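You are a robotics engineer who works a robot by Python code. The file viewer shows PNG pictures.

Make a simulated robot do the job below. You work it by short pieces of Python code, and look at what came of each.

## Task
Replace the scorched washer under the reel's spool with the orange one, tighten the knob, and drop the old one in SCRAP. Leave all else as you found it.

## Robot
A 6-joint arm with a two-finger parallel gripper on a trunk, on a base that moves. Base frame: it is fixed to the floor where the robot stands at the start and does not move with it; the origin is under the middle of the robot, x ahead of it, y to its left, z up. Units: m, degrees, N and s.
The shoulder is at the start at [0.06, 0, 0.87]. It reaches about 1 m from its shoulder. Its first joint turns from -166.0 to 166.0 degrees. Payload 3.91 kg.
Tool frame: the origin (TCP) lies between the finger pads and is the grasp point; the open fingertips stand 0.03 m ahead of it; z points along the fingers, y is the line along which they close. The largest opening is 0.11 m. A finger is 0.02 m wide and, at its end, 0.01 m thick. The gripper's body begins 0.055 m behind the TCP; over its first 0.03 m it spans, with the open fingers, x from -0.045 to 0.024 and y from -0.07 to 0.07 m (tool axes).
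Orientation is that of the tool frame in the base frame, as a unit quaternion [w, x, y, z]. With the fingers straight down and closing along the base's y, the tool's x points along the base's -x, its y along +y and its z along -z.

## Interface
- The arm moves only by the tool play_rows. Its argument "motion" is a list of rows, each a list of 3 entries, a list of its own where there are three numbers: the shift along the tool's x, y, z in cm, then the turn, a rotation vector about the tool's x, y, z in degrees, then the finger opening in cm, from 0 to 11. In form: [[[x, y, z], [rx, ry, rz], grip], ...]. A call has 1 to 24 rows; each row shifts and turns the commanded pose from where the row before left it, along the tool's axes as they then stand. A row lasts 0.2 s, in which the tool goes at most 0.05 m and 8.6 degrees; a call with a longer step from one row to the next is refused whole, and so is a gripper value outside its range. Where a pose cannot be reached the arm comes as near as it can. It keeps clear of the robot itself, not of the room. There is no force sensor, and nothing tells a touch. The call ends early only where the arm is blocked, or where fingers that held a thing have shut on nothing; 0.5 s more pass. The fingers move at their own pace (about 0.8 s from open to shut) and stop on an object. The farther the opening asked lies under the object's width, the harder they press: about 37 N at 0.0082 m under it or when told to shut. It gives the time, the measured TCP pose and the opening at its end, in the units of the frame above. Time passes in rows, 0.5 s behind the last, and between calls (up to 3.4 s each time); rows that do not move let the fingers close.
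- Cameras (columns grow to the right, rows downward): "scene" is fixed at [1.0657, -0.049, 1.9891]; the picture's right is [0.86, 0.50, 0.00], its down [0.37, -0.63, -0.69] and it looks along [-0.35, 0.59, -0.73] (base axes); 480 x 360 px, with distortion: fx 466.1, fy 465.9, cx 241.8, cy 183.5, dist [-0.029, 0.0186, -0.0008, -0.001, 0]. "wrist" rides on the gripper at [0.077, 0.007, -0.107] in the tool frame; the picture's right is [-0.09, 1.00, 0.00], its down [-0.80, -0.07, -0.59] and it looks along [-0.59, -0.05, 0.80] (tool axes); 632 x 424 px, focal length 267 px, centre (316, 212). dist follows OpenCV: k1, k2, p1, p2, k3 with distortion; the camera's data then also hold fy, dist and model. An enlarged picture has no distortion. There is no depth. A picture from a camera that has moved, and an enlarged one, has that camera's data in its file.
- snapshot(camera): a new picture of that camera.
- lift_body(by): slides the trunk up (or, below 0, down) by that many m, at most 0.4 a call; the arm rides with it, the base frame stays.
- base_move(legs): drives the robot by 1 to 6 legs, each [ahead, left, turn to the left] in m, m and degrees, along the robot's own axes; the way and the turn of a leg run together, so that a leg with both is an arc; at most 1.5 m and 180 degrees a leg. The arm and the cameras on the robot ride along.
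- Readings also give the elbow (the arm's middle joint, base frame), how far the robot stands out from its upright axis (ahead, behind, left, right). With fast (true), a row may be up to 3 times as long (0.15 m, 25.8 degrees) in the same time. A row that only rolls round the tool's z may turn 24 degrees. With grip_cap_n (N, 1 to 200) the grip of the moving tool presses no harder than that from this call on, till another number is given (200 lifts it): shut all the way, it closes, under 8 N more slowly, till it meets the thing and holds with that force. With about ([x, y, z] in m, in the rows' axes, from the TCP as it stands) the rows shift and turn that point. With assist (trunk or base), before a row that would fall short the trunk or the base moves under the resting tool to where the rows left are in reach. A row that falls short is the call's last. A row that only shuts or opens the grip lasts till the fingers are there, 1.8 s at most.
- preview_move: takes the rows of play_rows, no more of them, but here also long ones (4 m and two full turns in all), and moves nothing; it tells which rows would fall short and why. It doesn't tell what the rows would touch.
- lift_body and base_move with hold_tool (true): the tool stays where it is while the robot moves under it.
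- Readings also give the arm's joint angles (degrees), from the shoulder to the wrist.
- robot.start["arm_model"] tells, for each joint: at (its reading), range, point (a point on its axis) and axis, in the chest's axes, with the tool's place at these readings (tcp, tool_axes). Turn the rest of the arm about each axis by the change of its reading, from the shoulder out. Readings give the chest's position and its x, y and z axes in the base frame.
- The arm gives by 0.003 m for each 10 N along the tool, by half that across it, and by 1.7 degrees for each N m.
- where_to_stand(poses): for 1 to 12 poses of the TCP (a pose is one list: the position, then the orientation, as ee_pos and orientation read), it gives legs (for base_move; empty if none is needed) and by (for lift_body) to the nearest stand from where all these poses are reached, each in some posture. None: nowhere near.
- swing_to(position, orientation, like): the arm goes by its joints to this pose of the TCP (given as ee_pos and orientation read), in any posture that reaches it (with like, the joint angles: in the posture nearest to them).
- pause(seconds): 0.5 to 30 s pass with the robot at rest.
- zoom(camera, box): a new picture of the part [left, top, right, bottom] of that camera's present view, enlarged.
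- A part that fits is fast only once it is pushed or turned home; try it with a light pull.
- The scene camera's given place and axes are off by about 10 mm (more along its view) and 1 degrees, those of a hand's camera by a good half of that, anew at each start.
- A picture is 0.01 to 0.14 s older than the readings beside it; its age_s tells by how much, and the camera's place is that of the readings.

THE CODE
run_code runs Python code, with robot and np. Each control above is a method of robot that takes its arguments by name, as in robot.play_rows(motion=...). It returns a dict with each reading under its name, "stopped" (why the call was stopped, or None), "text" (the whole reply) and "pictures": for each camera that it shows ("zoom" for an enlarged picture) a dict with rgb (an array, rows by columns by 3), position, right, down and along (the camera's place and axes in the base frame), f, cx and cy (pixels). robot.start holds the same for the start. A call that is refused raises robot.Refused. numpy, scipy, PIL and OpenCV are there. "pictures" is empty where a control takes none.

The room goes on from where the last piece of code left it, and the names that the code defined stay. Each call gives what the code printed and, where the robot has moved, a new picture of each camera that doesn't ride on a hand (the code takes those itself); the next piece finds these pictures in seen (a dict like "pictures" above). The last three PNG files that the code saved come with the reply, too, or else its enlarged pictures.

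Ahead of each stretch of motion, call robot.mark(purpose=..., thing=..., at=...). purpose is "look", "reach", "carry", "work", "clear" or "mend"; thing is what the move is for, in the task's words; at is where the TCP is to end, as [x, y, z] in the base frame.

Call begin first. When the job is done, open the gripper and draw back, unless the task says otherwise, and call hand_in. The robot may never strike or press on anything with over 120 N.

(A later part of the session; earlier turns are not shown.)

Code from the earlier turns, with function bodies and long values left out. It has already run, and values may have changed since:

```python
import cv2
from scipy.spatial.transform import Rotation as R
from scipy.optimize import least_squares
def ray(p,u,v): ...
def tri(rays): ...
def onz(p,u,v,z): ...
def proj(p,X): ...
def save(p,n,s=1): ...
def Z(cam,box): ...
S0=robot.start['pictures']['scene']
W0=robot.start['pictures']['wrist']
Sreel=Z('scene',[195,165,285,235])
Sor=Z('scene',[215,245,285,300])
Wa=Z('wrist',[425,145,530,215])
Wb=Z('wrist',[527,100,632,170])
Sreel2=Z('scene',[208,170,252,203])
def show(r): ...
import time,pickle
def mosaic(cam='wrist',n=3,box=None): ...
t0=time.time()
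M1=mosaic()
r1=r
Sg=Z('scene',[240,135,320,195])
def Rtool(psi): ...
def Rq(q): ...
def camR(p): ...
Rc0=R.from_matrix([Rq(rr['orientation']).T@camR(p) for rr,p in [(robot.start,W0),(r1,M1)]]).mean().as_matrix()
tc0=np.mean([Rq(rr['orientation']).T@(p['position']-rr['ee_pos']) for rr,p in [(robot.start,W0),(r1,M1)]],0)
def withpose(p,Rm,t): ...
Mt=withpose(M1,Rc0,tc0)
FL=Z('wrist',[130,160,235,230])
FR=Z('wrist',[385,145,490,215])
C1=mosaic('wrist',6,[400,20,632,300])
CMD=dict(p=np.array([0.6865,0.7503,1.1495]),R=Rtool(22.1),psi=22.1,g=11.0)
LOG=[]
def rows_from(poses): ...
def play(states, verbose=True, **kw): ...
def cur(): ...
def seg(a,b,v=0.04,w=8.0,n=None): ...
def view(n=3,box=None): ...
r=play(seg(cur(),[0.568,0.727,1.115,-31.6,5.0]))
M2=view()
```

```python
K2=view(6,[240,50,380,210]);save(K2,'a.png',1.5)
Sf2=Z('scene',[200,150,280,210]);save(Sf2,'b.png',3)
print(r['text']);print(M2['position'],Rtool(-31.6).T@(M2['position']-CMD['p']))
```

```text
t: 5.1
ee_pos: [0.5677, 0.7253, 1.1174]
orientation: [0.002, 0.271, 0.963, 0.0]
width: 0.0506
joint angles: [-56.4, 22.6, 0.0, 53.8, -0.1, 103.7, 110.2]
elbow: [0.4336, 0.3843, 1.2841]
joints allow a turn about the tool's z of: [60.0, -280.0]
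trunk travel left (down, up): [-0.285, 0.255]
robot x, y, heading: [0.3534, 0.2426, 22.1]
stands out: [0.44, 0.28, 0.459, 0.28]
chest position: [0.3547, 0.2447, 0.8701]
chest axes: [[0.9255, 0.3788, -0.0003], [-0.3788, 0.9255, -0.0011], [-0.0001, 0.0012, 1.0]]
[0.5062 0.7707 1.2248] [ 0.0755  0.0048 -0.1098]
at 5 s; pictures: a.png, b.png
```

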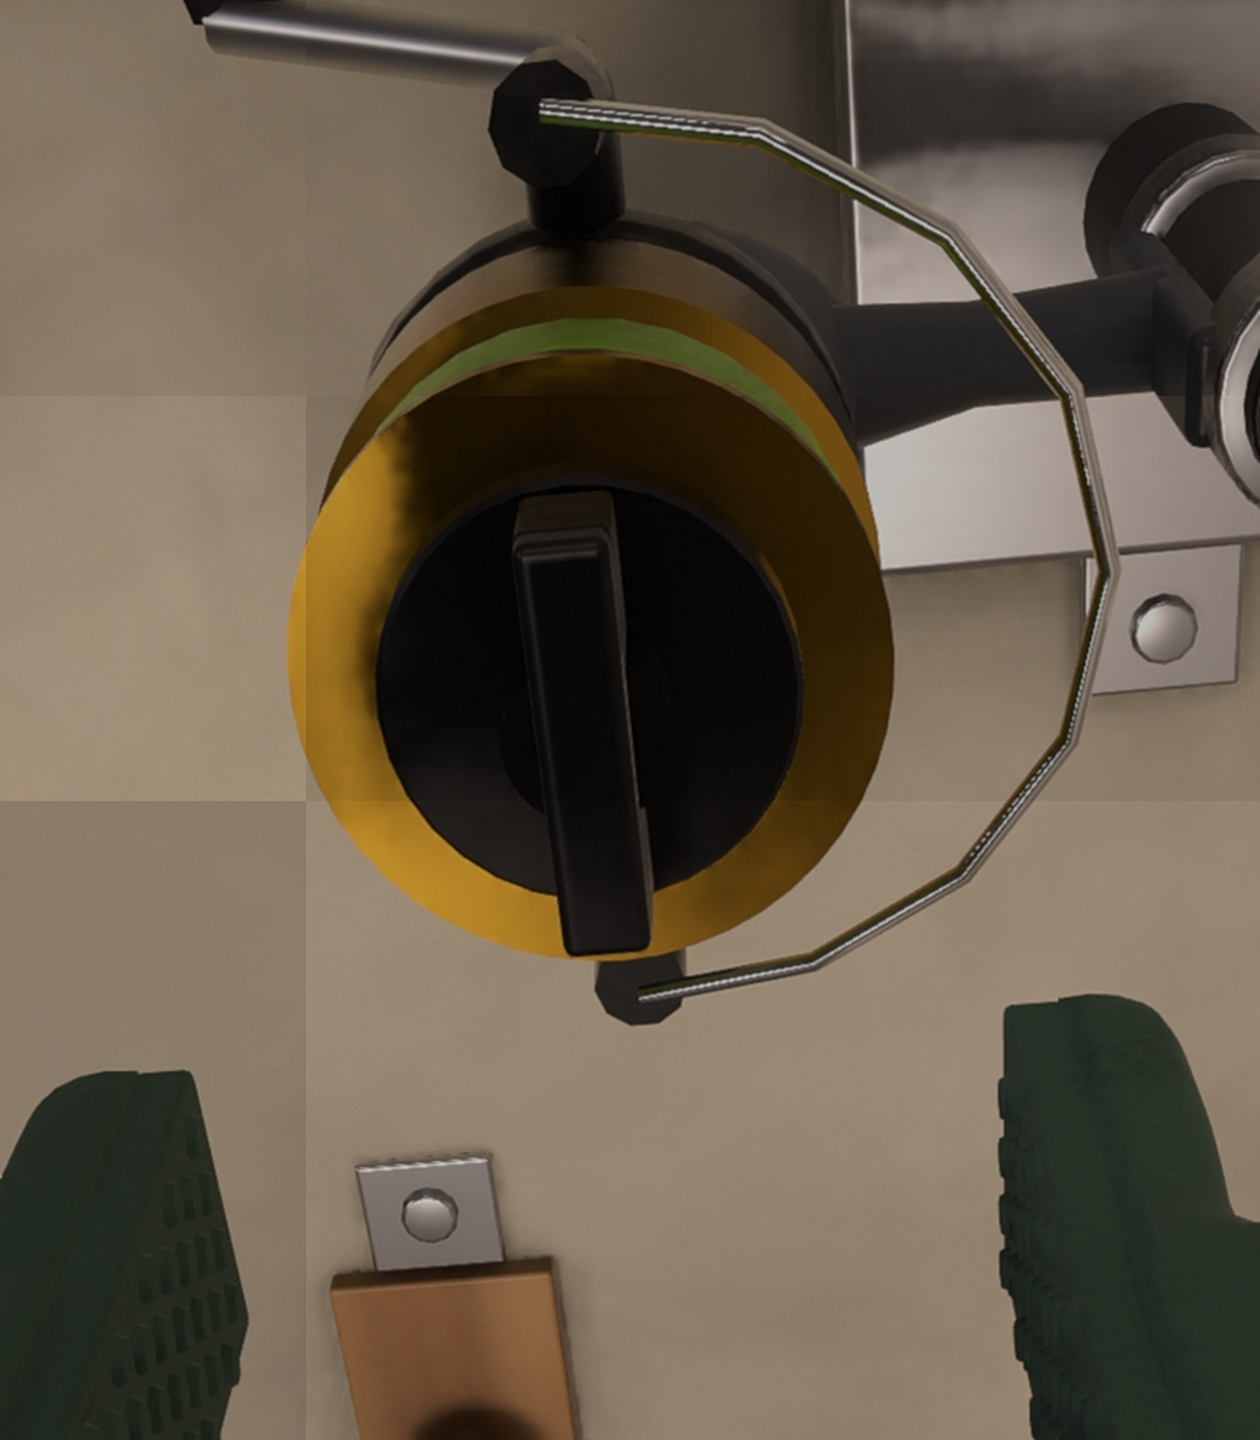

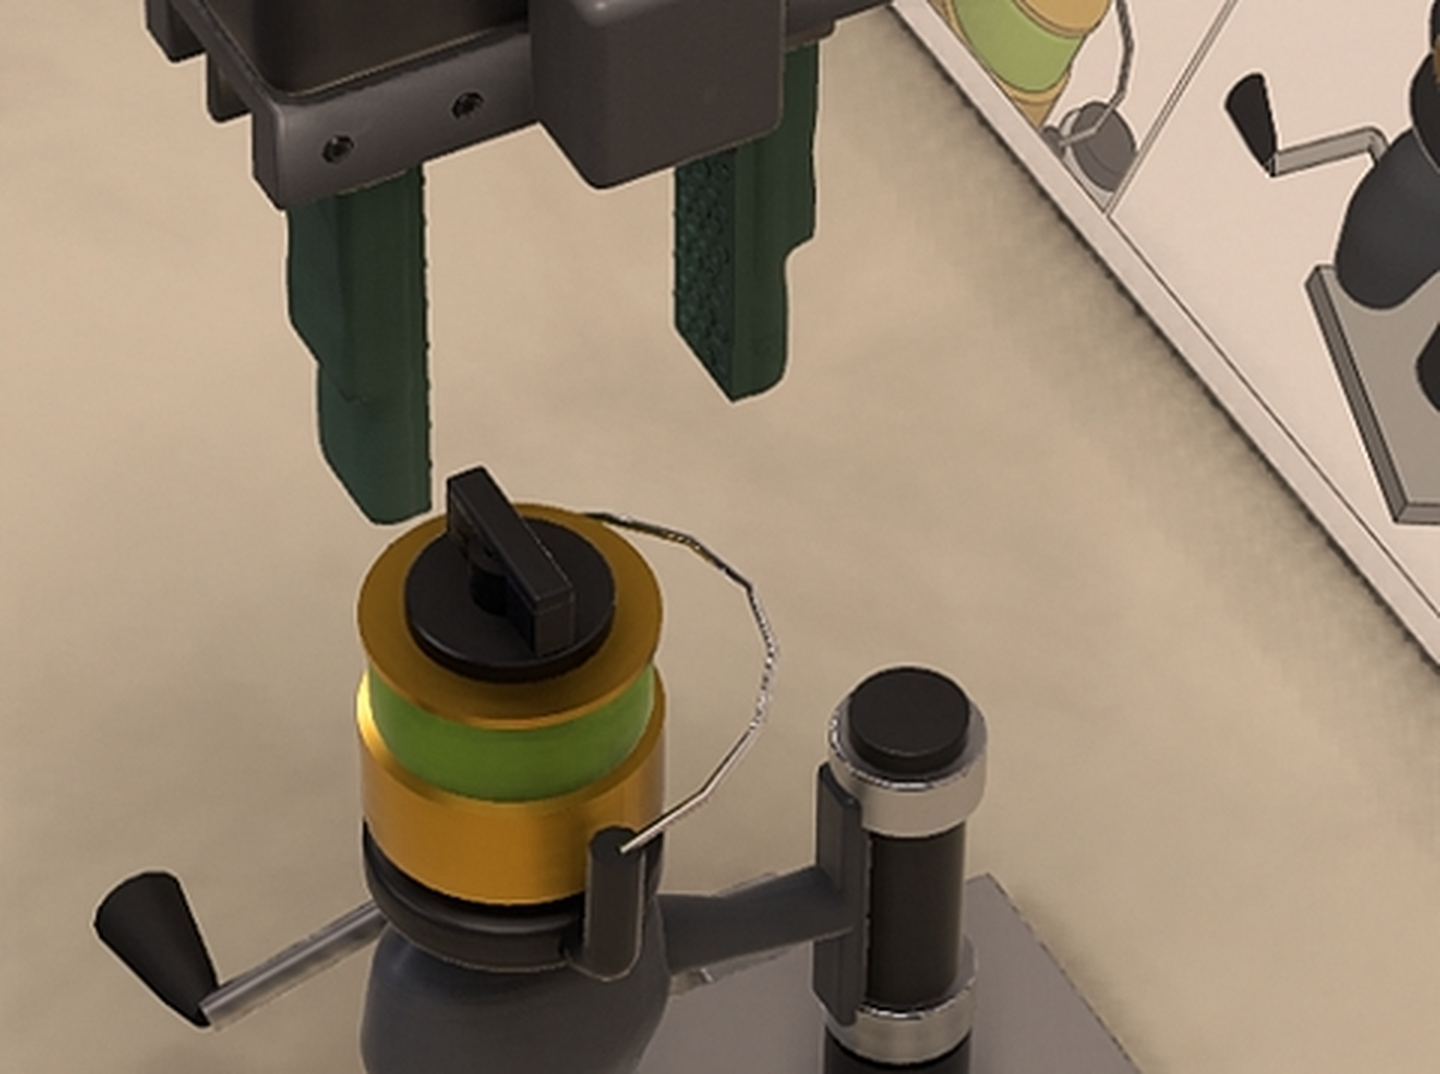

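```python
def nrm(p,u,v,s=1):
    o,d=ray(p,u/s,v/s);q=np.linalg.solve(camR(p),d);return q[:2]/q[2]
OBS=[]  # (point, view, xy, sigma)
def ob(view,p,d,s=1,sg=1.5):
    for k,(u,v) in d.items(): OBS.append((k,view,nrm(p,u,v,s),sg/p['f']))
ob('S',Sor,dict(sA=(154,112),sB=(268,291),peg=(210,173),tA1=(122,110),tA2=(167,91),tB1=(255,322),tB2=(302,301)))
ob('S',Sreel,dict(sC=(335,307),post=(293,127),p1=(262,317),p2=(387,264),p3=(317,173)))
ob('S',S0,dict(card=(310.5,223.5),c1=(243,358.5),c2=(421.5,265)),sg=1)
ob('S',Sg,dict(dscr=(568,384)),1.5)
ob('S',Sf2,dict(w1=(448,480),w2=(483,467),w3=(536,603),w4=(574,590),b8=(622,850),b7=(706,793),b6=(758,719),b5=(773,650),b4=(749,585),b3=(690,540),post=(908,712)),3)
ob(0,Wa,dict(sA=(348,166),tA1=(338,117),tA2=(401,150)),sg=2);ob(0,Wb,dict(sC=(347,349)),sg=2);ob(0,W0,dict(c1=(343,249)),sg=1)
ob(1,M1,dict(sA=(630,72),sB=(495,258),sC=(1002,166),peg=(538,177),post=(1175,62),p1=(960,46),p2=(1089,229),p3=(1268,68),card=(1076,497),cx=(1364,302),ci=(1093,497),dscr=(1381,481),c1=(90,287),tA1=(623,27),tA2=(670,79),tB1=(463,251),tB2=(510,292)),sg=1)
ob(2,M2,dict(sA=(863,555),sB=(890,703),sC=(1108,360),sD=(1116,45),peg=(875,658),post=(1172,283),p2=(1213,323),p3=(1237,78),card=(1406,472),cx=(1529,80),ci=(1423,462),dscr=(1745,227),c2=(1610,818),tA1=(838,539),tA2=(884,536),tB1=(873,714),tB2=(911,711)),sg=1)
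ob(2,K2,dict(w1=(514,537),w2=(610,531),w3=(565,957),w4=(651,950),b8=(640,995),b7=(815,963),b6=(965,876),b5=(1070,741),b4=(1110,574),b3=(1073,393)),1.5,sg=2)
POSE={0:(np.array([0.5005,0.342,1.149]),0.0,1.5e-3,0.15),1:(M1['cmd'][:3],22.1,.7e-3,0.15),2:(M2['cmd'][:3],-31.6,.7e-3,0.15)}
# finger corner observations: (cam, view, sx, sy, width, xy, sigma)
FO=[]
def fo(cam,view,p,w,d,s,sg=1.5):
    for (sx,sy),(u,v) in d.items(): FO.append((cam,view,sx,sy,w,nrm(p,u,v,s),sg/p['f']))
fo('W',1,FL,.11,{(1,-1):(683,111),(-1,-1):(763,341)},1.4);fo('W',1,FR,.11,{(1,1):(166.2,108),(-1,1):(135.2,351)},1.4)
fo('W',2,K2,.0505,{(1,-1):(191,1071),(-1,-1):(248,1322),(1,1):(1004,1008)},1.5)
fo('S',2,Sf2,.0505,{(-1,1):(734,402),(1,1):(675,326),(-1,-1):(431,511)},3)
Rs0=R.from_matrix(camR(S0)).as_matrix();ts0=S0['position']
rv=lambda v:R.from_rotvec(v).as_matrix()
def BA(extra=None,verbose=True):
    global CAL
    from collections import Counter
    names=[k for k in dict.fromkeys(o[0] for o in OBS) if len({o[1] for o in OBS if o[0]==k})>1];vs=list(POSE)
    def unpack(x):
        c=dict(Rc=rv(x[0:3])@Rc0,tc=np.array([.077,.007,-.107])+x[3:6],Rs=rv(x[6:9])@Rs0,ts=ts0+x[9:12],fing=np.array([.01,0,.03])+x[12:15],T={},cam={})
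        for i,v in enumerate(vs):
            d=x[15+6*i:21+6*i];Rt=rv(d[:3])@Rtool(POSE[v][1]);pt=POSE[v][0]+d[3:];c['T'][v]=(Rt,pt,d)
            c['cam'][v]=(Rt@c['Rc'],pt+Rt@c['tc'])
        c['cam']['S']=(c['Rs'],c['ts']);c['P']=dict(zip(names,x[15+6*len(vs):].reshape(-1,3)));return c
    x0=np.zeros(15+6*len(vs)+3*len(names));c=unpack(x0)
    for i,k in enumerate(names):
        rs=[]
        for o in OBS:
            if o[0]==k: d=c['cam'][o[1]][0]@np.r_[o[2],1];rs.append((c['cam'][o[1]][1],d/np.linalg.norm(d)))
        x0[15+6*len(vs)+3*i:][:3]=tri(rs)[0]
    O=[o for o in OBS if o[0] in names]
    def res(x):
        c=unpack(x);out=[]
        for k,v,xy,sg in O:
            Rm,t=c['cam'][v];q=Rm.T@(c['P'][k]-t);out.append((q[:2]/q[2]-xy)/sg)
        for cam,v,sx,sy,w,xy,sg in FO:
            f=c['fing'];X=np.array([sx*f[0],sy*(w/2+f[1]),f[2]])
            q=c['Rc'].T@(X-c['tc']) if cam=='W' else c['Rs'].T@(c['T'][v][0]@X+c['T'][v][1]-c['ts'])
            out.append((q[:2]/q[2]-xy)/sg)
        out+=[x[0:3]/np.radians(.6),x[3:6]/.006,x[6:9]/np.radians(1),x[9:12]/.015,x[12:15]/.001]
        for v in vs: d=c['T'][v][2];out+=[d[:3]/np.radians(POSE[v][3]),d[3:]/POSE[v][2]]
        if extra: out.append(extra(c))
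        return np.concatenate(out)
    s=least_squares(res,x0,x_scale=1e-3,loss='soft_l1',f_scale=2.5);c=unpack(s.x);CAL=c
    sd=np.sqrt(np.diag(np.linalg.inv(s.jac.T@s.jac)))
    if verbose:
        print('cost',s.cost,len(s.fun),len(s.x));print('wrist',np.degrees(s.x[:3]),s.x[3:6]*1e3,'sd',np.degrees(sd[:3]),sd[3:6]*1e3);print('scene',np.degrees(s.x[6:9]),s.x[9:12]*1e3,'fing',c['fing'])
        for v in vs: d=c['T'][v][2];print(v,np.degrees(d[:3]),d[3:]*1e3)
        for i,k in enumerate(names): print(k,c['P'][k],(sd[15+6*len(vs)+3*i:][:3]*1e3).round(1))
        for i,o in enumerate(O+FO):
            if np.linalg.norm(s.fun[2*i:2*i+2])>2: print('big',o[:2],s.fun[2*i:2*i+2])
    return c
ex=lambda c:np.array([(c['P'][a][2]-c['P'][b][2])/.0002 for a,b in [('sA','sB'),('sA','sC'),('c1','c2'),('p1','p2'),('p1','p3'),('tA1','tA2'),('tA1','tB1'),('tA1','tB2')]])
c=BA(ex)
print(np.mean([c['P']['w%d'%i] for i in (1,2,3,4)],0))
```

```text
cost 23.761303376806254 211 117
wrist [-0.1287 -0.154   0.0214] [ 1.8036  4.5202 -1.6574] sd [0.1299 0.1857 0.0951] [0.5339 0.442  1.1123]
scene [ 0.8946 -0.1127  0.2353] [ -7.4013 -14.5097  11.4044] fing [0.0096 0.0008 0.0301]
0 [-0.0573  0.0548 -0.0207] [-0.5506  0.4013 -0.651 ]
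1 [-0.0566 -0.0229 -0.0384] [-0.0185  0.3882 -1.1291]
2 [ 0.007  -0.1081  0.082 ] [ 0.1535 -0.4507  1.3416]
sA [0.6565 0.6125 0.8613] [1.  0.9 2. ]
sB [0.7457 0.5585 0.8612] [1.3 1.1 2. ]
peg [0.7012 0.5853 0.8822] [1.1 1.  1.9]
tA1 [0.6427 0.6077 0.8583] [1.  0.9 2. ]
tA2 [0.6547 0.6275 0.8583] [1.  0.9 2. ]
tB1 [0.7479 0.5434 0.8583] [1.3 1.1 2. ]
tB2 [0.7602 0.5634 0.8583] [1.3 1.1 2. ]
sC [0.6436 0.7673 0.8613] [1.  0.9 2. ]
post [0.5945 0.7971 0.9694] [0.7 0.7 1.6]
p1 [0.6095 0.7372 0.8647] [1.  0.9 2.2]
p2 [0.6553 0.8119 0.8647] [1.1 1.  2.2]
p3 [0.5802 0.8572 0.8647] [1.  1.1 2.2]
card [0.7804 0.8583 0.8595] [1.9 1.4 3. ]
c1 [0.8166 0.3741 0.8566] [1.7 2.1 2.5]
c2 [1.1288 0.8896 0.8566] [3.6 2.1 2.5]
dscr [0.7005 0.9568 0.9382] [1.2 1.5 2. ]
w1 [0.5401 0.7385 1.0477] [0.7 0.6 1.5]
w2 [0.5438 0.7443 1.0478] [0.7 0.6 1.5]
w3 [0.5674 0.7217 1.0486] [0.7 0.7 1.5]
w4 [0.5711 0.7274 1.0485] [0.7 0.6 1.5]
b8 [0.5882 0.7129 1.0103] [0.7 0.7 1.5]
b7 [0.5946 0.729  1.0125] [0.7 0.7 1.5]
b6 [0.5947 0.7456 1.0149] [0.7 0.7 1.5]
b5 [0.5893 0.76   1.0154] [0.7 0.7 1.6]
b4 [0.5786 0.7703 1.016 ] [0.7 0.7 1.6]
b3 [0.5646 0.7752 1.015 ] [0.7 0.7 1.6]
cx [0.6451 0.9437 0.8665] [1.3 1.8 3.3]
ci [0.7748 0.8649 0.8664] [2.  1.4 3.3]
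big ('cx', 1) [-2.398  -1.9504]
[0.5556 0.733  1.0481]
at 5 s; pictures: none, as the robot has not moved
```

```python
def cS(p): return withpose(p,CAL['Rs'],CAL['ts'])
def cW(p,v=None):
    if v is not None: return withpose(p,*CAL['cam'][v])
    s=p['cmd'];Rt=Rtool(s[3]);return withpose(p,Rt@CAL['Rc'],s[:3]+Rt@CAL['tc'])
def cT(p): return withpose(p,CAL['Rc'],CAL['tc'])
def circ(c,r,a0=0,a1=360,n=90):
    a=np.radians(np.linspace(a0,a1,n));return np.array(c)+r*np.stack([np.cos(a),np.sin(a),0*a],1)
def draw(p,curves,s=1.5,gam=1.0,col=(0,255,255)):
    im=cv2.resize((255*(p['rgb']/255.)**gam).astype(np.uint8),None,fx=s,fy=s,interpolation=cv2.INTER_CUBIC)
    for cu in curves:
        for u,v in proj(p,np.atleast_2d(cu))*s: cv2.circle(im,(int(round((u-.5)*16)),int(round((v-.5)*16))),16,col,-1,cv2.LINE_AA,4)
    return im
from scipy.ndimage import map_coordinates,gaussian_filter1d
def edges(p,c,r,a0=0,a1=360,n=60,L=6,thr=3):
    uv=proj(p,circ(c,r,a0,a1,n));t=proj(p,circ(c,r,a0+.1,a1+.1,n))-uv;t/=np.linalg.norm(t,axis=1)[:,None];nr=t[:,::-1]*[1,-1]
    ts=np.arange(-L,L+.01,.25);out=[];im=p['rgb'].astype(float)
    for q,m in zip(uv,nr):
        pts=q+ts[:,None]*m-.5
        if pts.min()<0 or pts[:,0].max()>im.shape[1]-1 or pts[:,1].max()>im.shape[0]-1: continue
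        g=np.linalg.norm([gaussian_filter1d(map_coordinates(im[...,k],[pts[:,1],pts[:,0]],order=1),3,order=1,mode='nearest') for k in range(3)],axis=0)*4
        i=g.argmax()
        if g[i]>thr and 1<i<len(ts)-2: out.append(q+ts[i]*m)
    return np.array(out)
def backz(p,uv,z):
    uv=np.atleast_2d(uv);d=np.c_[(uv[:,0]-p['cx'])/p['f'],(uv[:,1]-p['cy'])/p['f'],np.ones(len(uv))]@camR(p).T
    return p['position']+d*((z-p['position'][2])/d[:,2])[:,None]
def fitc(views,c,r,fix='',Ls=(8,4,3)):
    x=np.r_[c,r].astype(float);free=[i for i,k in enumerate('xyzr') if k not in fix]
    for L in Ls:
        E=[(p,edges(p,x[:3],x[3],a0,a1,L=L*(1 if p['position'][2]<1.8 else .6))) for p,a0,a1 in views]
        def res(y):
            xx=x.copy();xx[free]=y
            return np.concatenate([np.linalg.norm(backz(p,e,xx[2])[:,:2]-xx[:2],axis=1)-xx[3] for p,e in E if len(e)])*1e3
        s=least_squares(res,x[free],x_scale=1e-3,loss='cauchy',f_scale=.15);x[free]=s.x
    print('circle mm',(x*1e3).round(2),'n',[len(e) for p,e in E],'mad',np.median(abs(s.fun)).round(3))
    return x
k2=cW(K2,2);s2=cS(Sreel2)
fl=fitc([(k2,0,360),(s2,0,360)],[.5556,.733,1.0255],.0255)
kd=fitc([(k2,-130,70),(s2,30,210)],[.5556,.733,1.0305],.0173)
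ax=fl[:2]
cur_=[circ(fl[:3],fl[3]),circ(kd[:3],kd[3]),circ([*ax,1.040],.0065,n=30),circ([*ax,0.981],fl[3]),circ([*ax,1.004],fl[3])]
save(draw(s2,cur_,2.5,.6),'a.png');save(draw(k2,cur_,1.2,.5),'b.png')
```

```text
circle mm [ 556.39  732.19 1027.37   25.23] n [48, 30] mad 0.129
circle mm [ 555.65  732.72 1035.27   17.06] n [53, 53] mad 0.059
at 5 s; pictures: a.png, b.png
```

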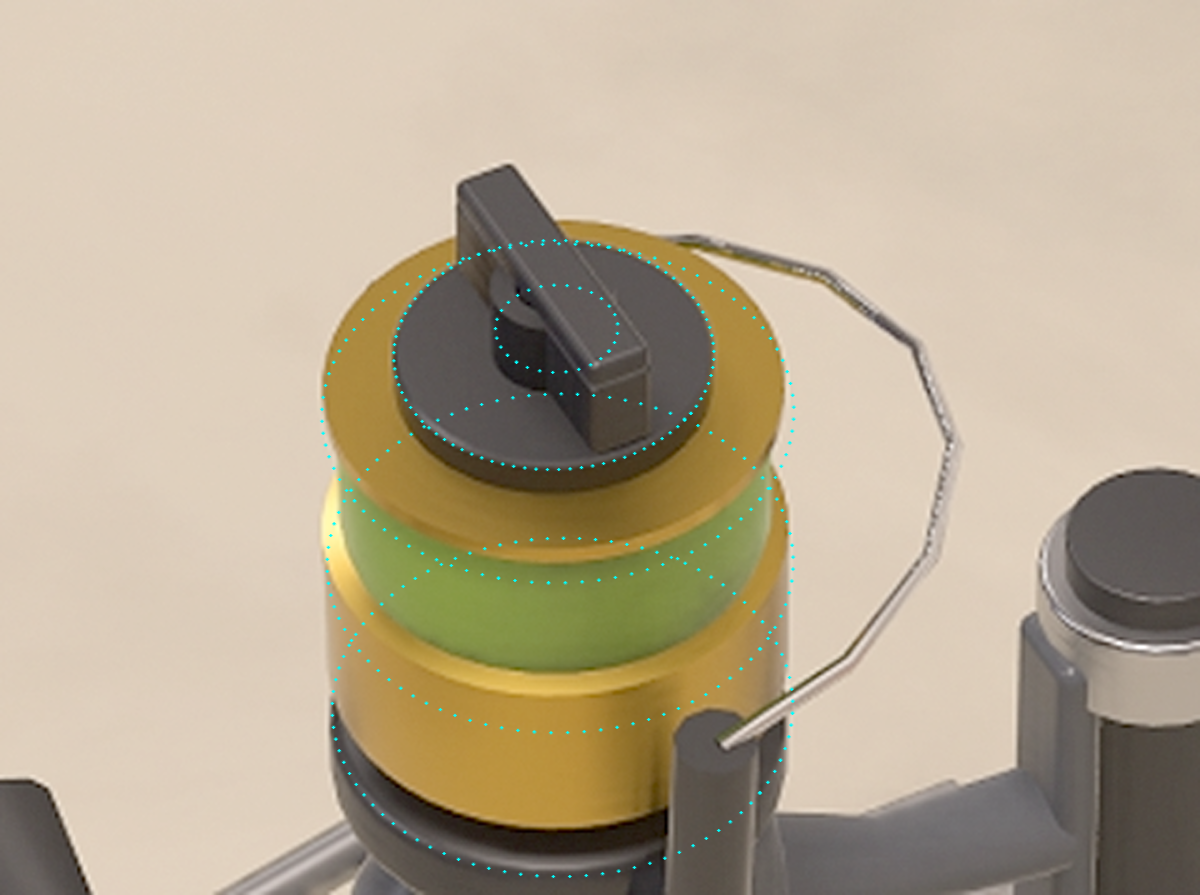

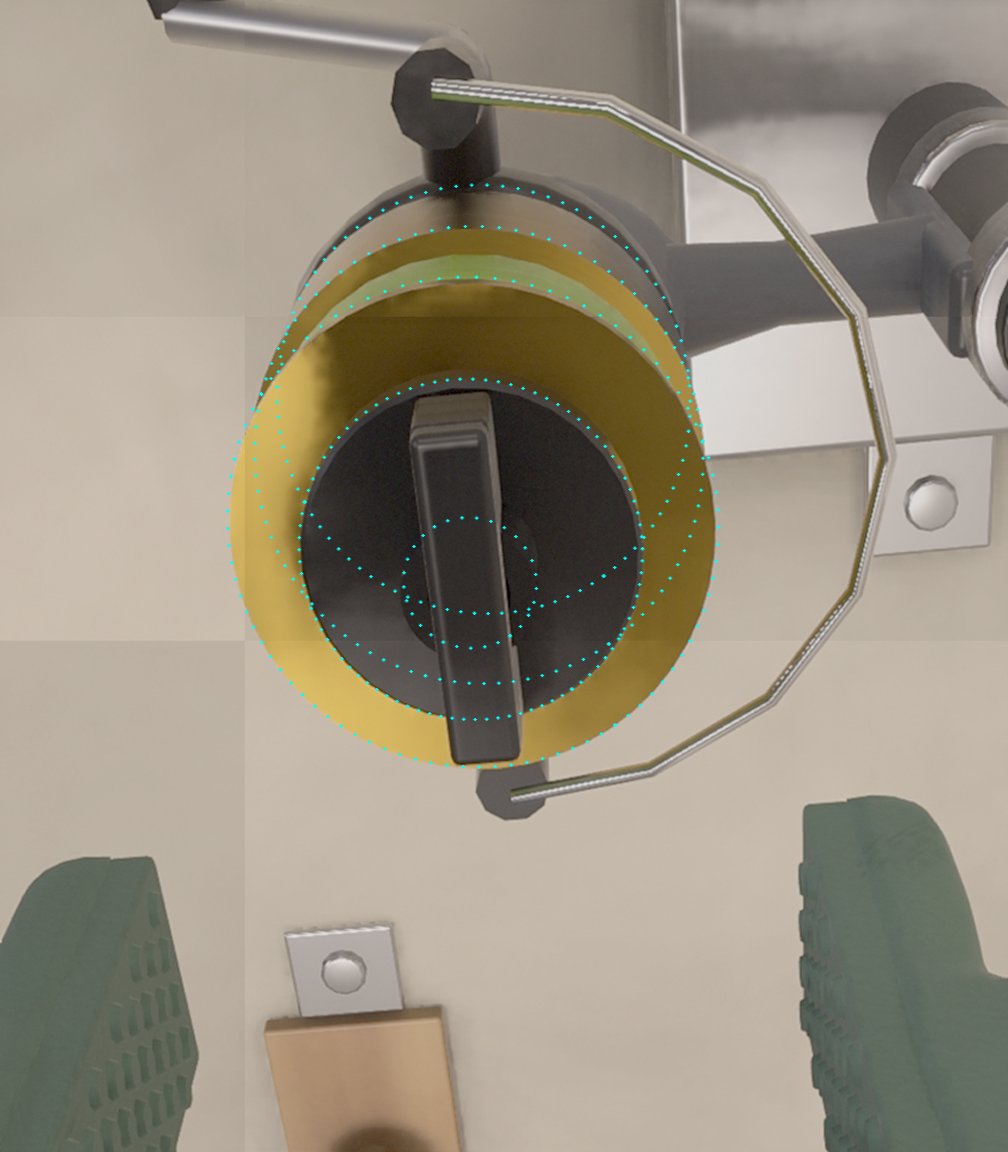

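```python
fl=fitc([(k2,0,360),(s2,0,360)],[.5556,.7328,1.0312],.0247)
ax=kd[:2].copy()
def z_on_cyl(p,uv,ax,r):
    d=backz(p,uv,1.0)[0]-p['position'];o=p['position']
    a=d[:2]@d[:2];b=2*d[:2]@(o[:2]-ax);cc=(o[:2]-ax)@(o[:2]-ax)-r*r
    t=(-b-np.sqrt(max(b*b-4*a*cc,0)))/(2*a);return o+t*d
print('hub top',z_on_cyl(s2,np.array([520,318])/2.5,ax,.0066),'hub bot',z_on_cyl(s2,np.array([522,383])/2.5,ax,.0066))
print('disc bot',z_on_cyl(s2,np.array([556,492])/2.5,ax,.017),'skirt top',z_on_cyl(s2,np.array([556,693])/2.5,ax,.0255),'skirt bot',z_on_cyl(s2,np.array([560,828])/2.5,ax,.0255))
P=CAL['P'];d=(P['w3']+P['w4']-P['w1']-P['w2']);print(np.degrees(np.arctan2(d[1],d[0])))
for k in ['b8','b7','b6','b5','b4','b3']: d=P[k][:2]-ax;print(k,np.linalg.norm(d),np.degrees(np.arctan2(d[1],d[0])))
```

```text
circle mm [ 555.68  732.73 1030.95   24.58] n [59, 58] mad 0.092
hub top [0.5557 0.7261 1.0465] hub bot [0.5558 0.7261 1.0367]
disc bot [0.5647 0.7183 1.0318] skirt top [0.569  0.711  1.0097] skirt bot [0.5691 0.7111 0.9882]
-31.67772106695841
b8 0.038081245627369996 -31.33990375566966
b7 0.03913295737164988 -5.449631303579578
b6 0.04111606736502723 18.272984128284023
b5 0.04332052740320341 39.05830177638362
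b4 0.04405332830030119 58.57848317929705
b3 0.043432722640042866 78.16840695381784
at 5 s; pictures: none, as the robot has not moved
```

```python
robot.mark(purpose="reach",thing="knob",at=[0.5555,0.7332,1.067])
a=cur();b=np.array([0.5555,0.7332,1.083,-31.6,2.8]);c_=np.array([0.5555,0.7332,1.067,-31.6,2.6])
r=play(seg(a,b,n=3)+seg(b,c_,n=2))
M3=view();save(M3,'a.png')
K3=view(6,[250,110,370,240]);Sf3=Z('scene',[190,150,270,210])
def fingers(s,w=None):
    w=s[4]/100 if w is None else w;Rt=Rtool(s[3]);f=CAL['fing']
    return [s[:3]+Rt@np.array([sx*f[0],sy*(w/2+f[1]),f[2]]) for sx in(-1,1) for sy in(-1,1)]
cu=[circ(fl[:3],fl[3]),circ(kd[:3],kd[3]),fingers(cur())]
save(draw(cW(K3),cu,1.5,.6),'b.png');save(draw(cS(Sf3),cu,3,.7),'c.png')
```

```text
t 6.7 cmd [  0.5555   0.7332   1.067  -31.6      2.6   ] err mm [-0.8  0.3  0.9] deg [0.03 0.11 0.02] w 0.0253 j [-58.0, 22.6, 0.0, 61.5, 0.1, 95.8, 111.8] chest z 0.8701
at 7 s; pictures: scene, a.png, b.png, c.png
```

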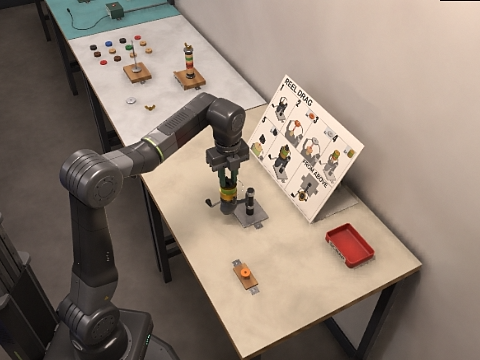

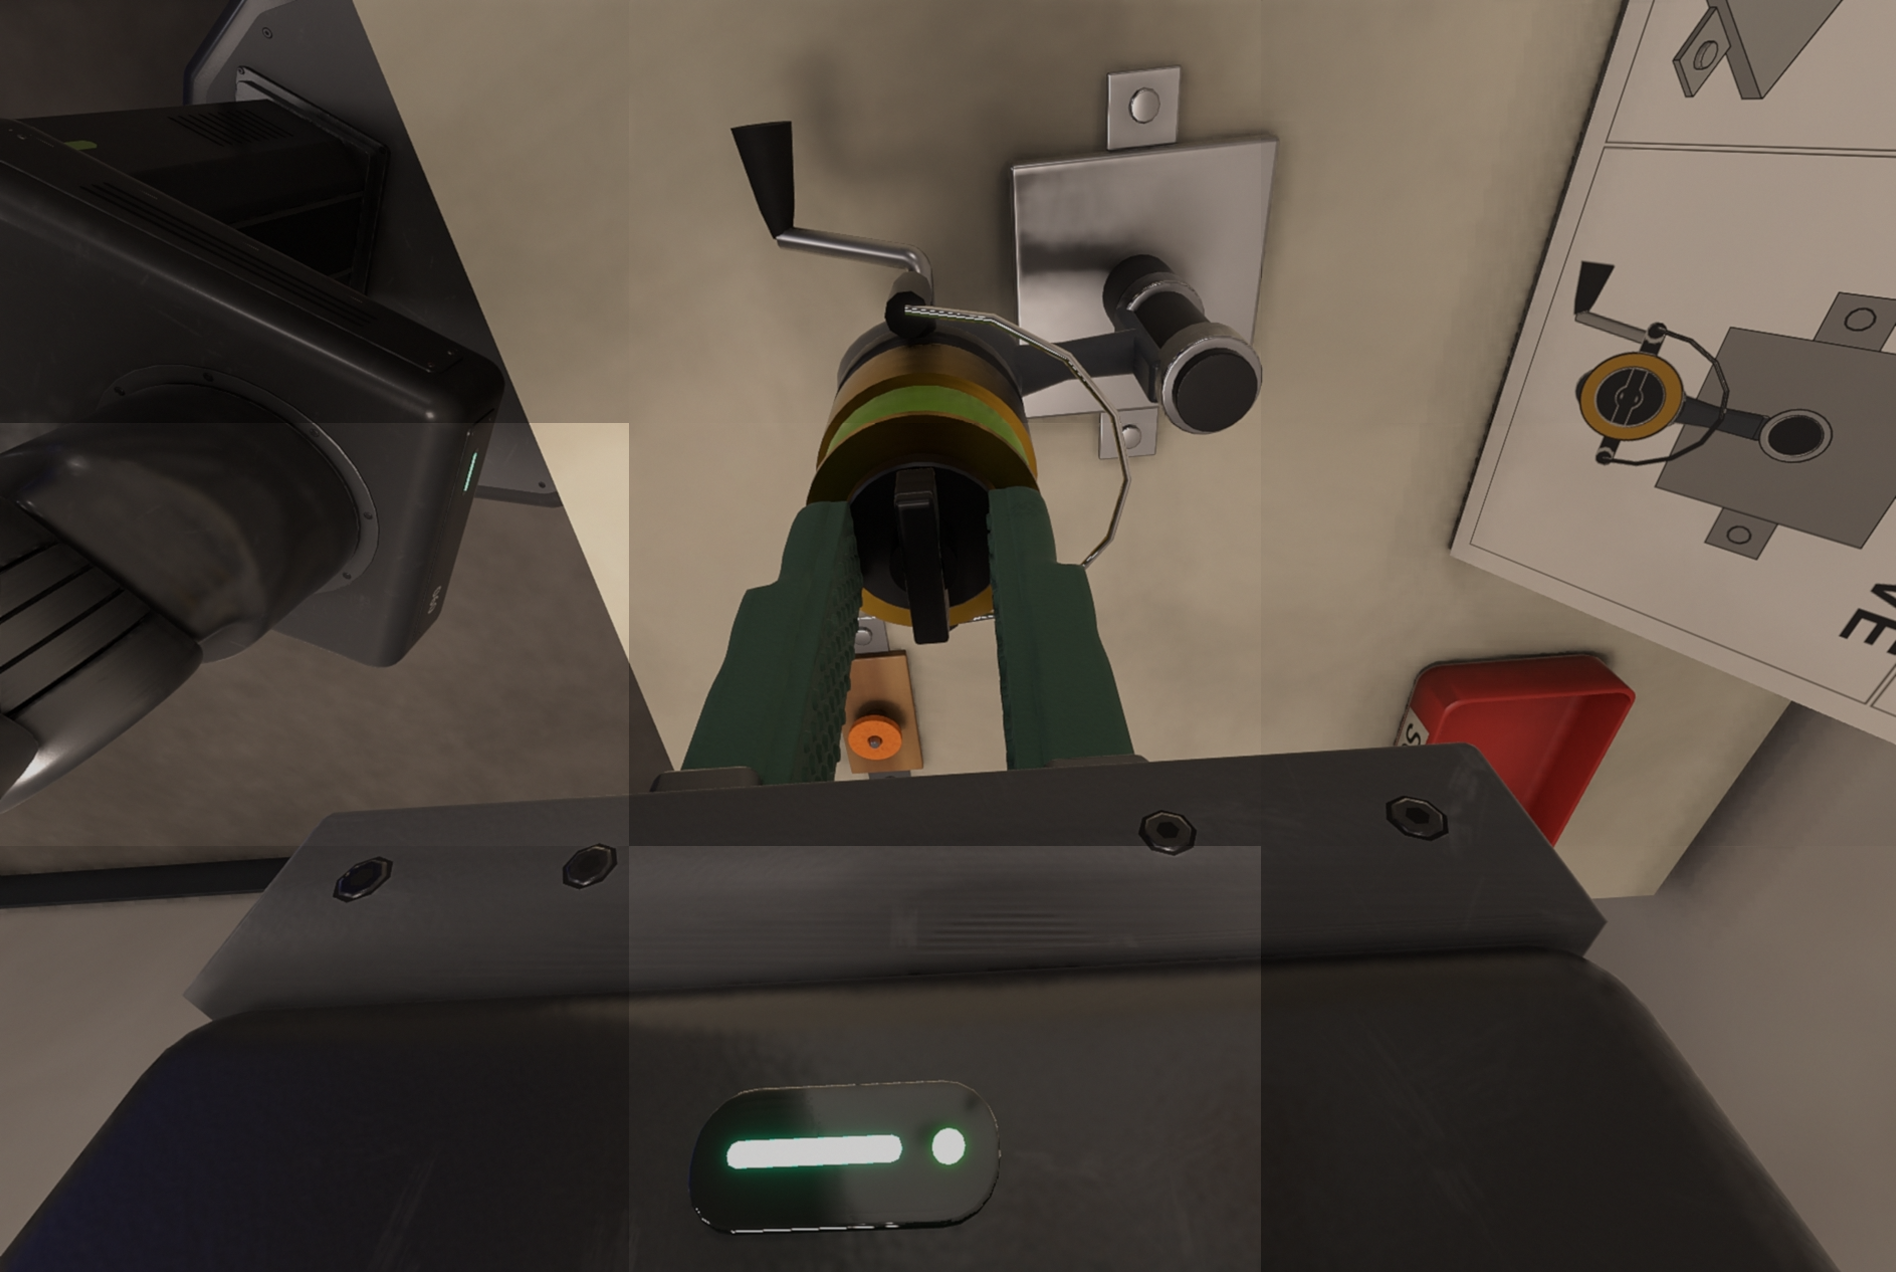

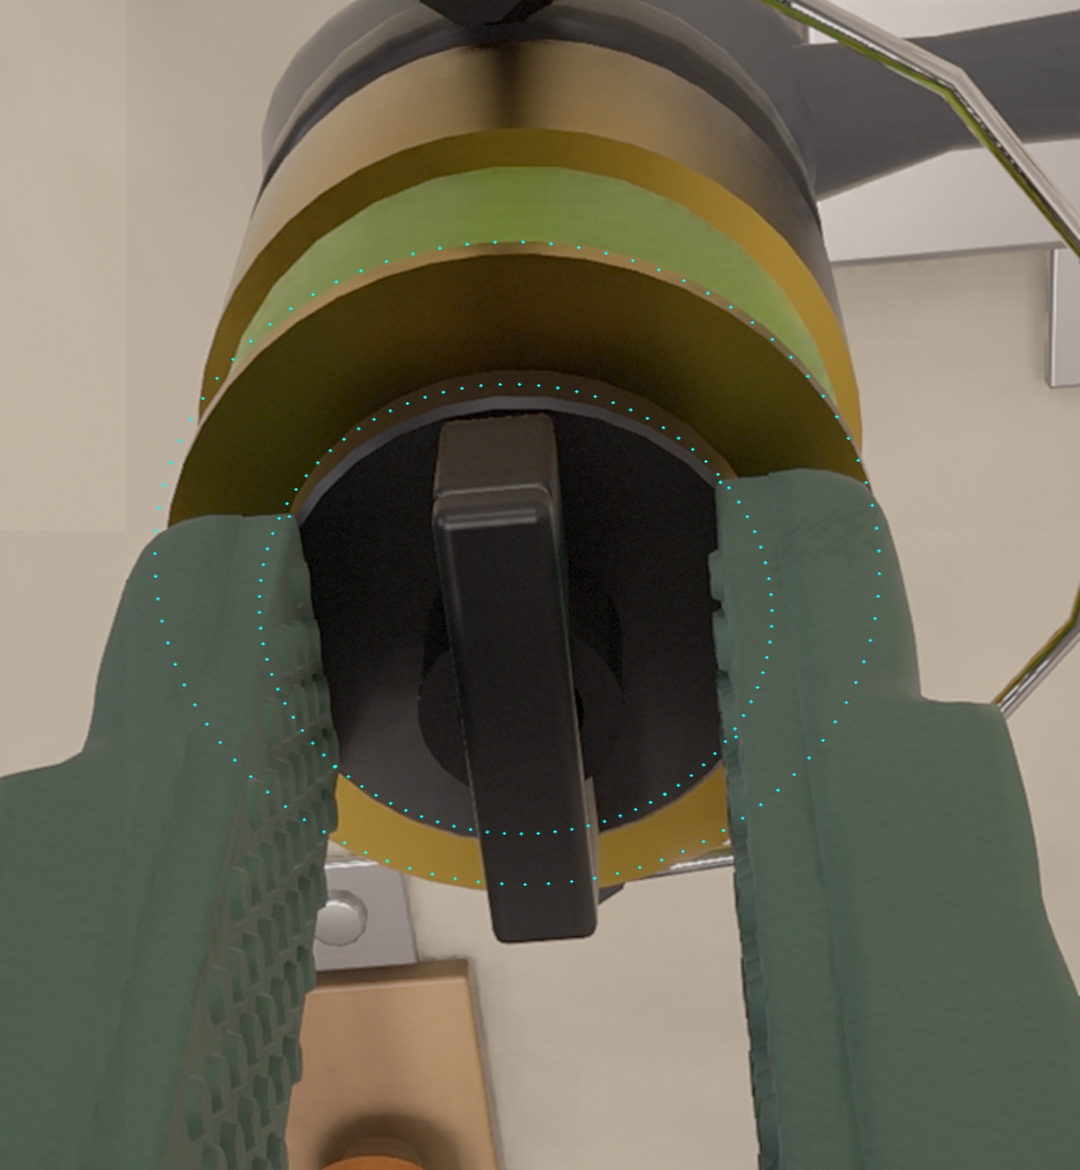

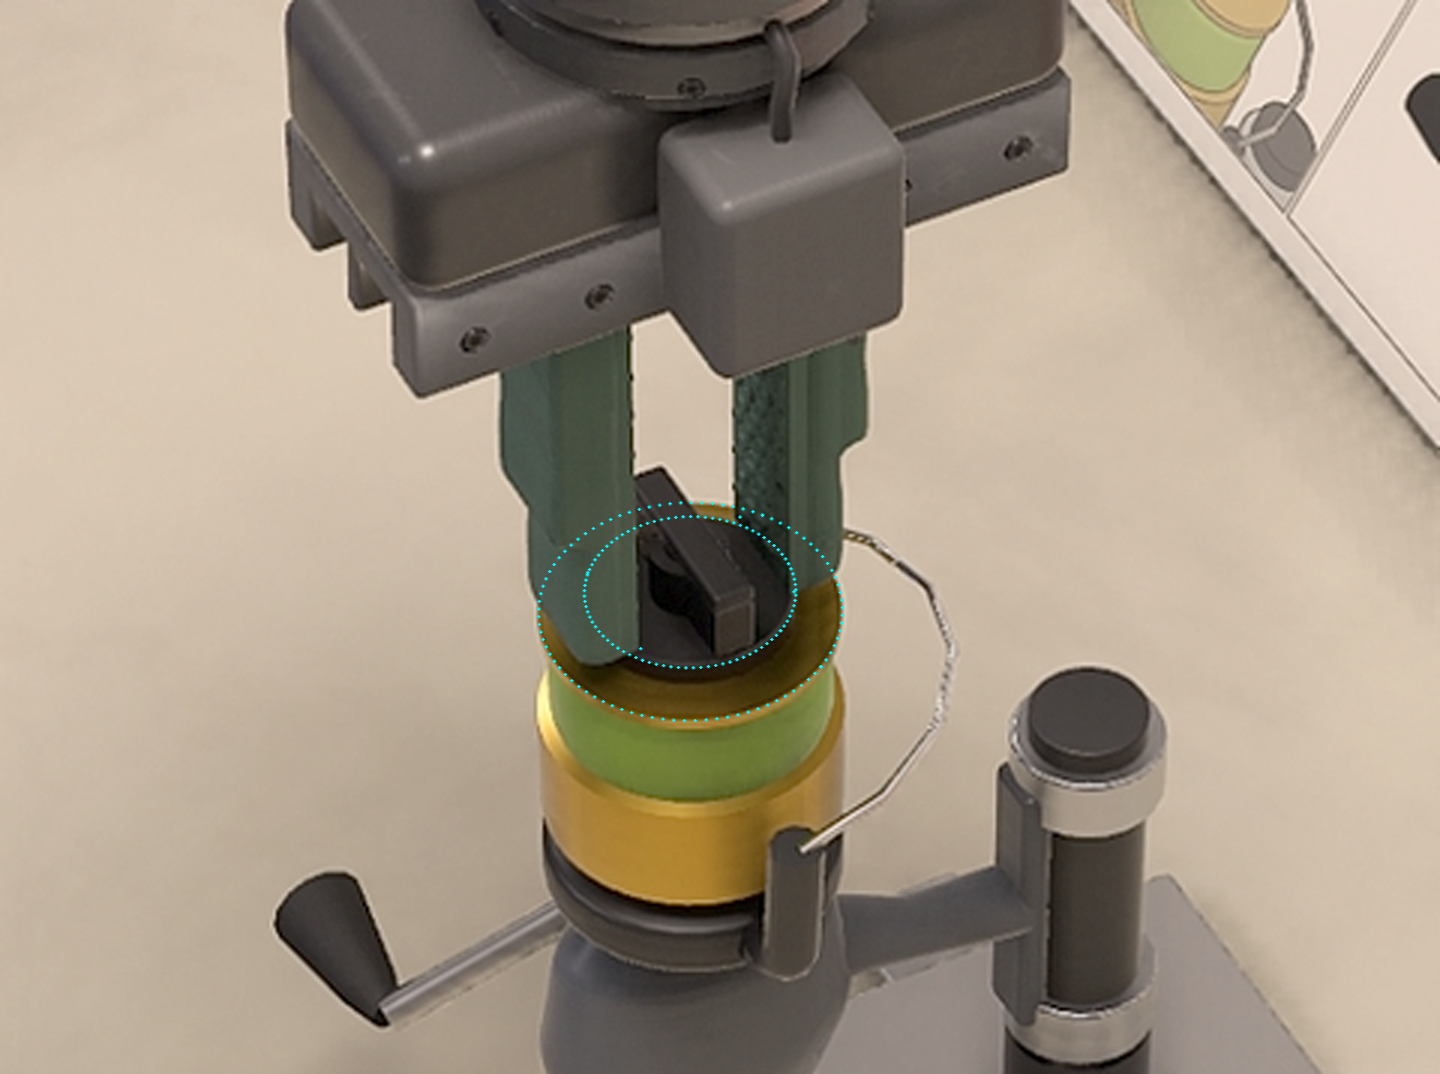

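```python
POSE[3]=(M3['cmd'][:3],-31.6,.7e-3,.15)
ob(3,M3,dict(sD=(1144,104),sC=(1129,435),post=(1217,390),p3=(1277,140),p4=(1012,169),card=(1451,550),cx=(1604,145),ci=(1470,542),dscr=(1860,320),c2=(1655,895),peg=(875,744)),sg=1)
ob(2,M2,dict(p4=(998,102)),sg=1)
ob(3,M3,dict(b0=(905,309),b1=(994,317),b2=(1067,354),b3=(1114,415),b4=(1128,481),b5=(1111,540)),sg=1)
ob(2,K2,dict(b0=(540,111),b1=(761,131),b2=(948,238)),1.5,sg=2)
ob(3,K3,dict(w1=(433,507),w2=(552,501),w3=(494,944),w4=(598,937),sA=(340,918)),1.5,sg=2)
fo('W',3,K3,.0256,{(1,-1):(296,515),(1,1):(719,478)},1.5)
c=BA(ex)
ax=np.mean([c['P']['w%d'%i] for i in (1,2,3,4)],0);print(ax,(c['P']['b0']+c['P']['b8'])/2,c['T'][3][1])
```

```text
cost 34.05761042504062 275 138
wrist [-0.175  -0.0597  0.0006] [ 1.4644  4.3183 -1.6453] sd [0.1165 0.1686 0.0884] [0.4651 0.3868 1.072 ]
scene [ 0.8785 -0.0971  0.2439] [ -6.6574 -14.4533  11.7269] fing [0.0096 0.0008 0.0301]
0 [-0.0852  0.034  -0.0268] [-0.1918  0.2834 -0.6845]
1 [-0.0765 -0.0686 -0.0656] [ 0.2519  0.4872 -1.2474]
2 [-0.0343 -0.1256  0.0483] [ 0.4424 -0.5256  1.304 ]
3 [0.0803 0.0566 0.032 ] [-0.6658  0.0019  0.0925]
sA [0.6567 0.6126 0.8609] [0.9 0.8 1.8]
sB [0.7459 0.5585 0.8608] [1.2 1.  1.8]
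peg [0.7014 0.5853 0.882 ] [1.  0.9 1.8]
tA1 [0.6429 0.6077 0.8579] [0.9 0.8 1.8]
tA2 [0.6548 0.6274 0.8579] [0.9 0.8 1.8]
tB1 [0.7481 0.5434 0.858 ] [1.2 1.1 1.8]
tB2 [0.7604 0.5634 0.8579] [1.2 1.  1.8]
sC [0.6437 0.7674 0.8609] [0.8 0.7 1.8]
post [0.5948 0.7972 0.9692] [0.6 0.6 1.5]
p1 [0.6096 0.7372 0.8644] [0.8 0.7 2. ]
p2 [0.6555 0.8119 0.8644] [1.  0.8 2. ]
p3 [0.5803 0.8571 0.8644] [0.8 0.9 2. ]
card [0.7807 0.8584 0.859 ] [1.7 1.1 2.5]
c1 [0.8166 0.3742 0.8564] [1.6 2.  2.4]
c2 [1.1291 0.8896 0.8564] [3.5 1.8 2.4]
dscr [0.7006 0.9563 0.9386] [1.1 1.2 1.7]
w1 [0.5403 0.7383 1.0482] [0.5 0.5 1.4]
w2 [0.5441 0.7441 1.0482] [0.5 0.5 1.4]
w3 [0.5677 0.7215 1.0485] [0.6 0.5 1.3]
w4 [0.5713 0.7273 1.0484] [0.6 0.5 1.3]
b8 [0.5884 0.7128 1.0102] [0.6 0.6 1.4]
b7 [0.5948 0.7289 1.0125] [0.6 0.5 1.4]
b6 [0.5949 0.7455 1.0149] [0.6 0.5 1.4]
b5 [0.5896 0.7599 1.0158] [0.6 0.5 1.4]
b4 [0.5789 0.7702 1.016 ] [0.6 0.5 1.4]
b3 [0.5648 0.775  1.0147] [0.6 0.5 1.5]
cx [0.6453 0.9432 0.8668] [1.2 1.5 2.7]
ci [0.7749 0.8648 0.8663] [1.7 1.1 2.5]
sD [0.5465 0.8275 0.8553] [1.5 1.4 8.9]
p4 [0.5334 0.7819 0.8746] [1.1 0.7 8. ]
b0 [0.5236 0.7518 1.0075] [0.6 0.6 2.9]
b1 [0.5351 0.7654 1.0089] [0.7 0.5 2.8]
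b2 [0.5509 0.7731 1.0065] [0.9 0.5 2.7]
big ('cx', 1) [-2.8922 -2.1087]
[0.5559 0.7328 1.0483] [0.556  0.7323 1.0089] [0.5548 0.7332 1.0671]
at 7 s; pictures: none, as the robot has not moved
```

```python
AX=np.array([0.5562,0.7329])
robot.mark(purpose="work",thing="knob",at=[*AX,1.067])
r=play([[*AX,1.0667,-31.6,2.0],[*AX,1.0667,-31.6,0.0]])
K4=view(6,[250,110,370,240])
r=play(seg(cur(),[*AX,1.0667,58.4,0],w=15))
M5=view();K5=view(6,[250,110,370,240]);Sf5=Z('scene',[190,150,270,210])
save(M5,'a.png');save(np.hstack([draw(cW(K),cu[:2],1.2,.6) for K in (K4,K5)]),'b.png');save(draw(cS(Sf5),cu[:2],3,.7),'c.png')
```

```text
t 7.7 cmd [  0.5562   0.7329   1.0667 -31.6      0.    ] err mm [-0.5 -1.3  1.9] deg [0.   0.   0.02] w 0.0115 j [-57.9, 22.6, 0.0, 61.4, 0.1, 95.9, 111.7] chest z 0.8701
t 9.5 cmd [ 0.5562  0.7329  1.0667 58.4     0.    ] err mm [-0.4 -0.8  2. ] deg [-0.1  -0.06  0.17] w 0.0115 j [-57.9, 22.7, 0.0, 61.3, 0.0, 96.0, 21.5] chest z 0.87
at 10 s; pictures: scene, a.png, b.png, c.png
```

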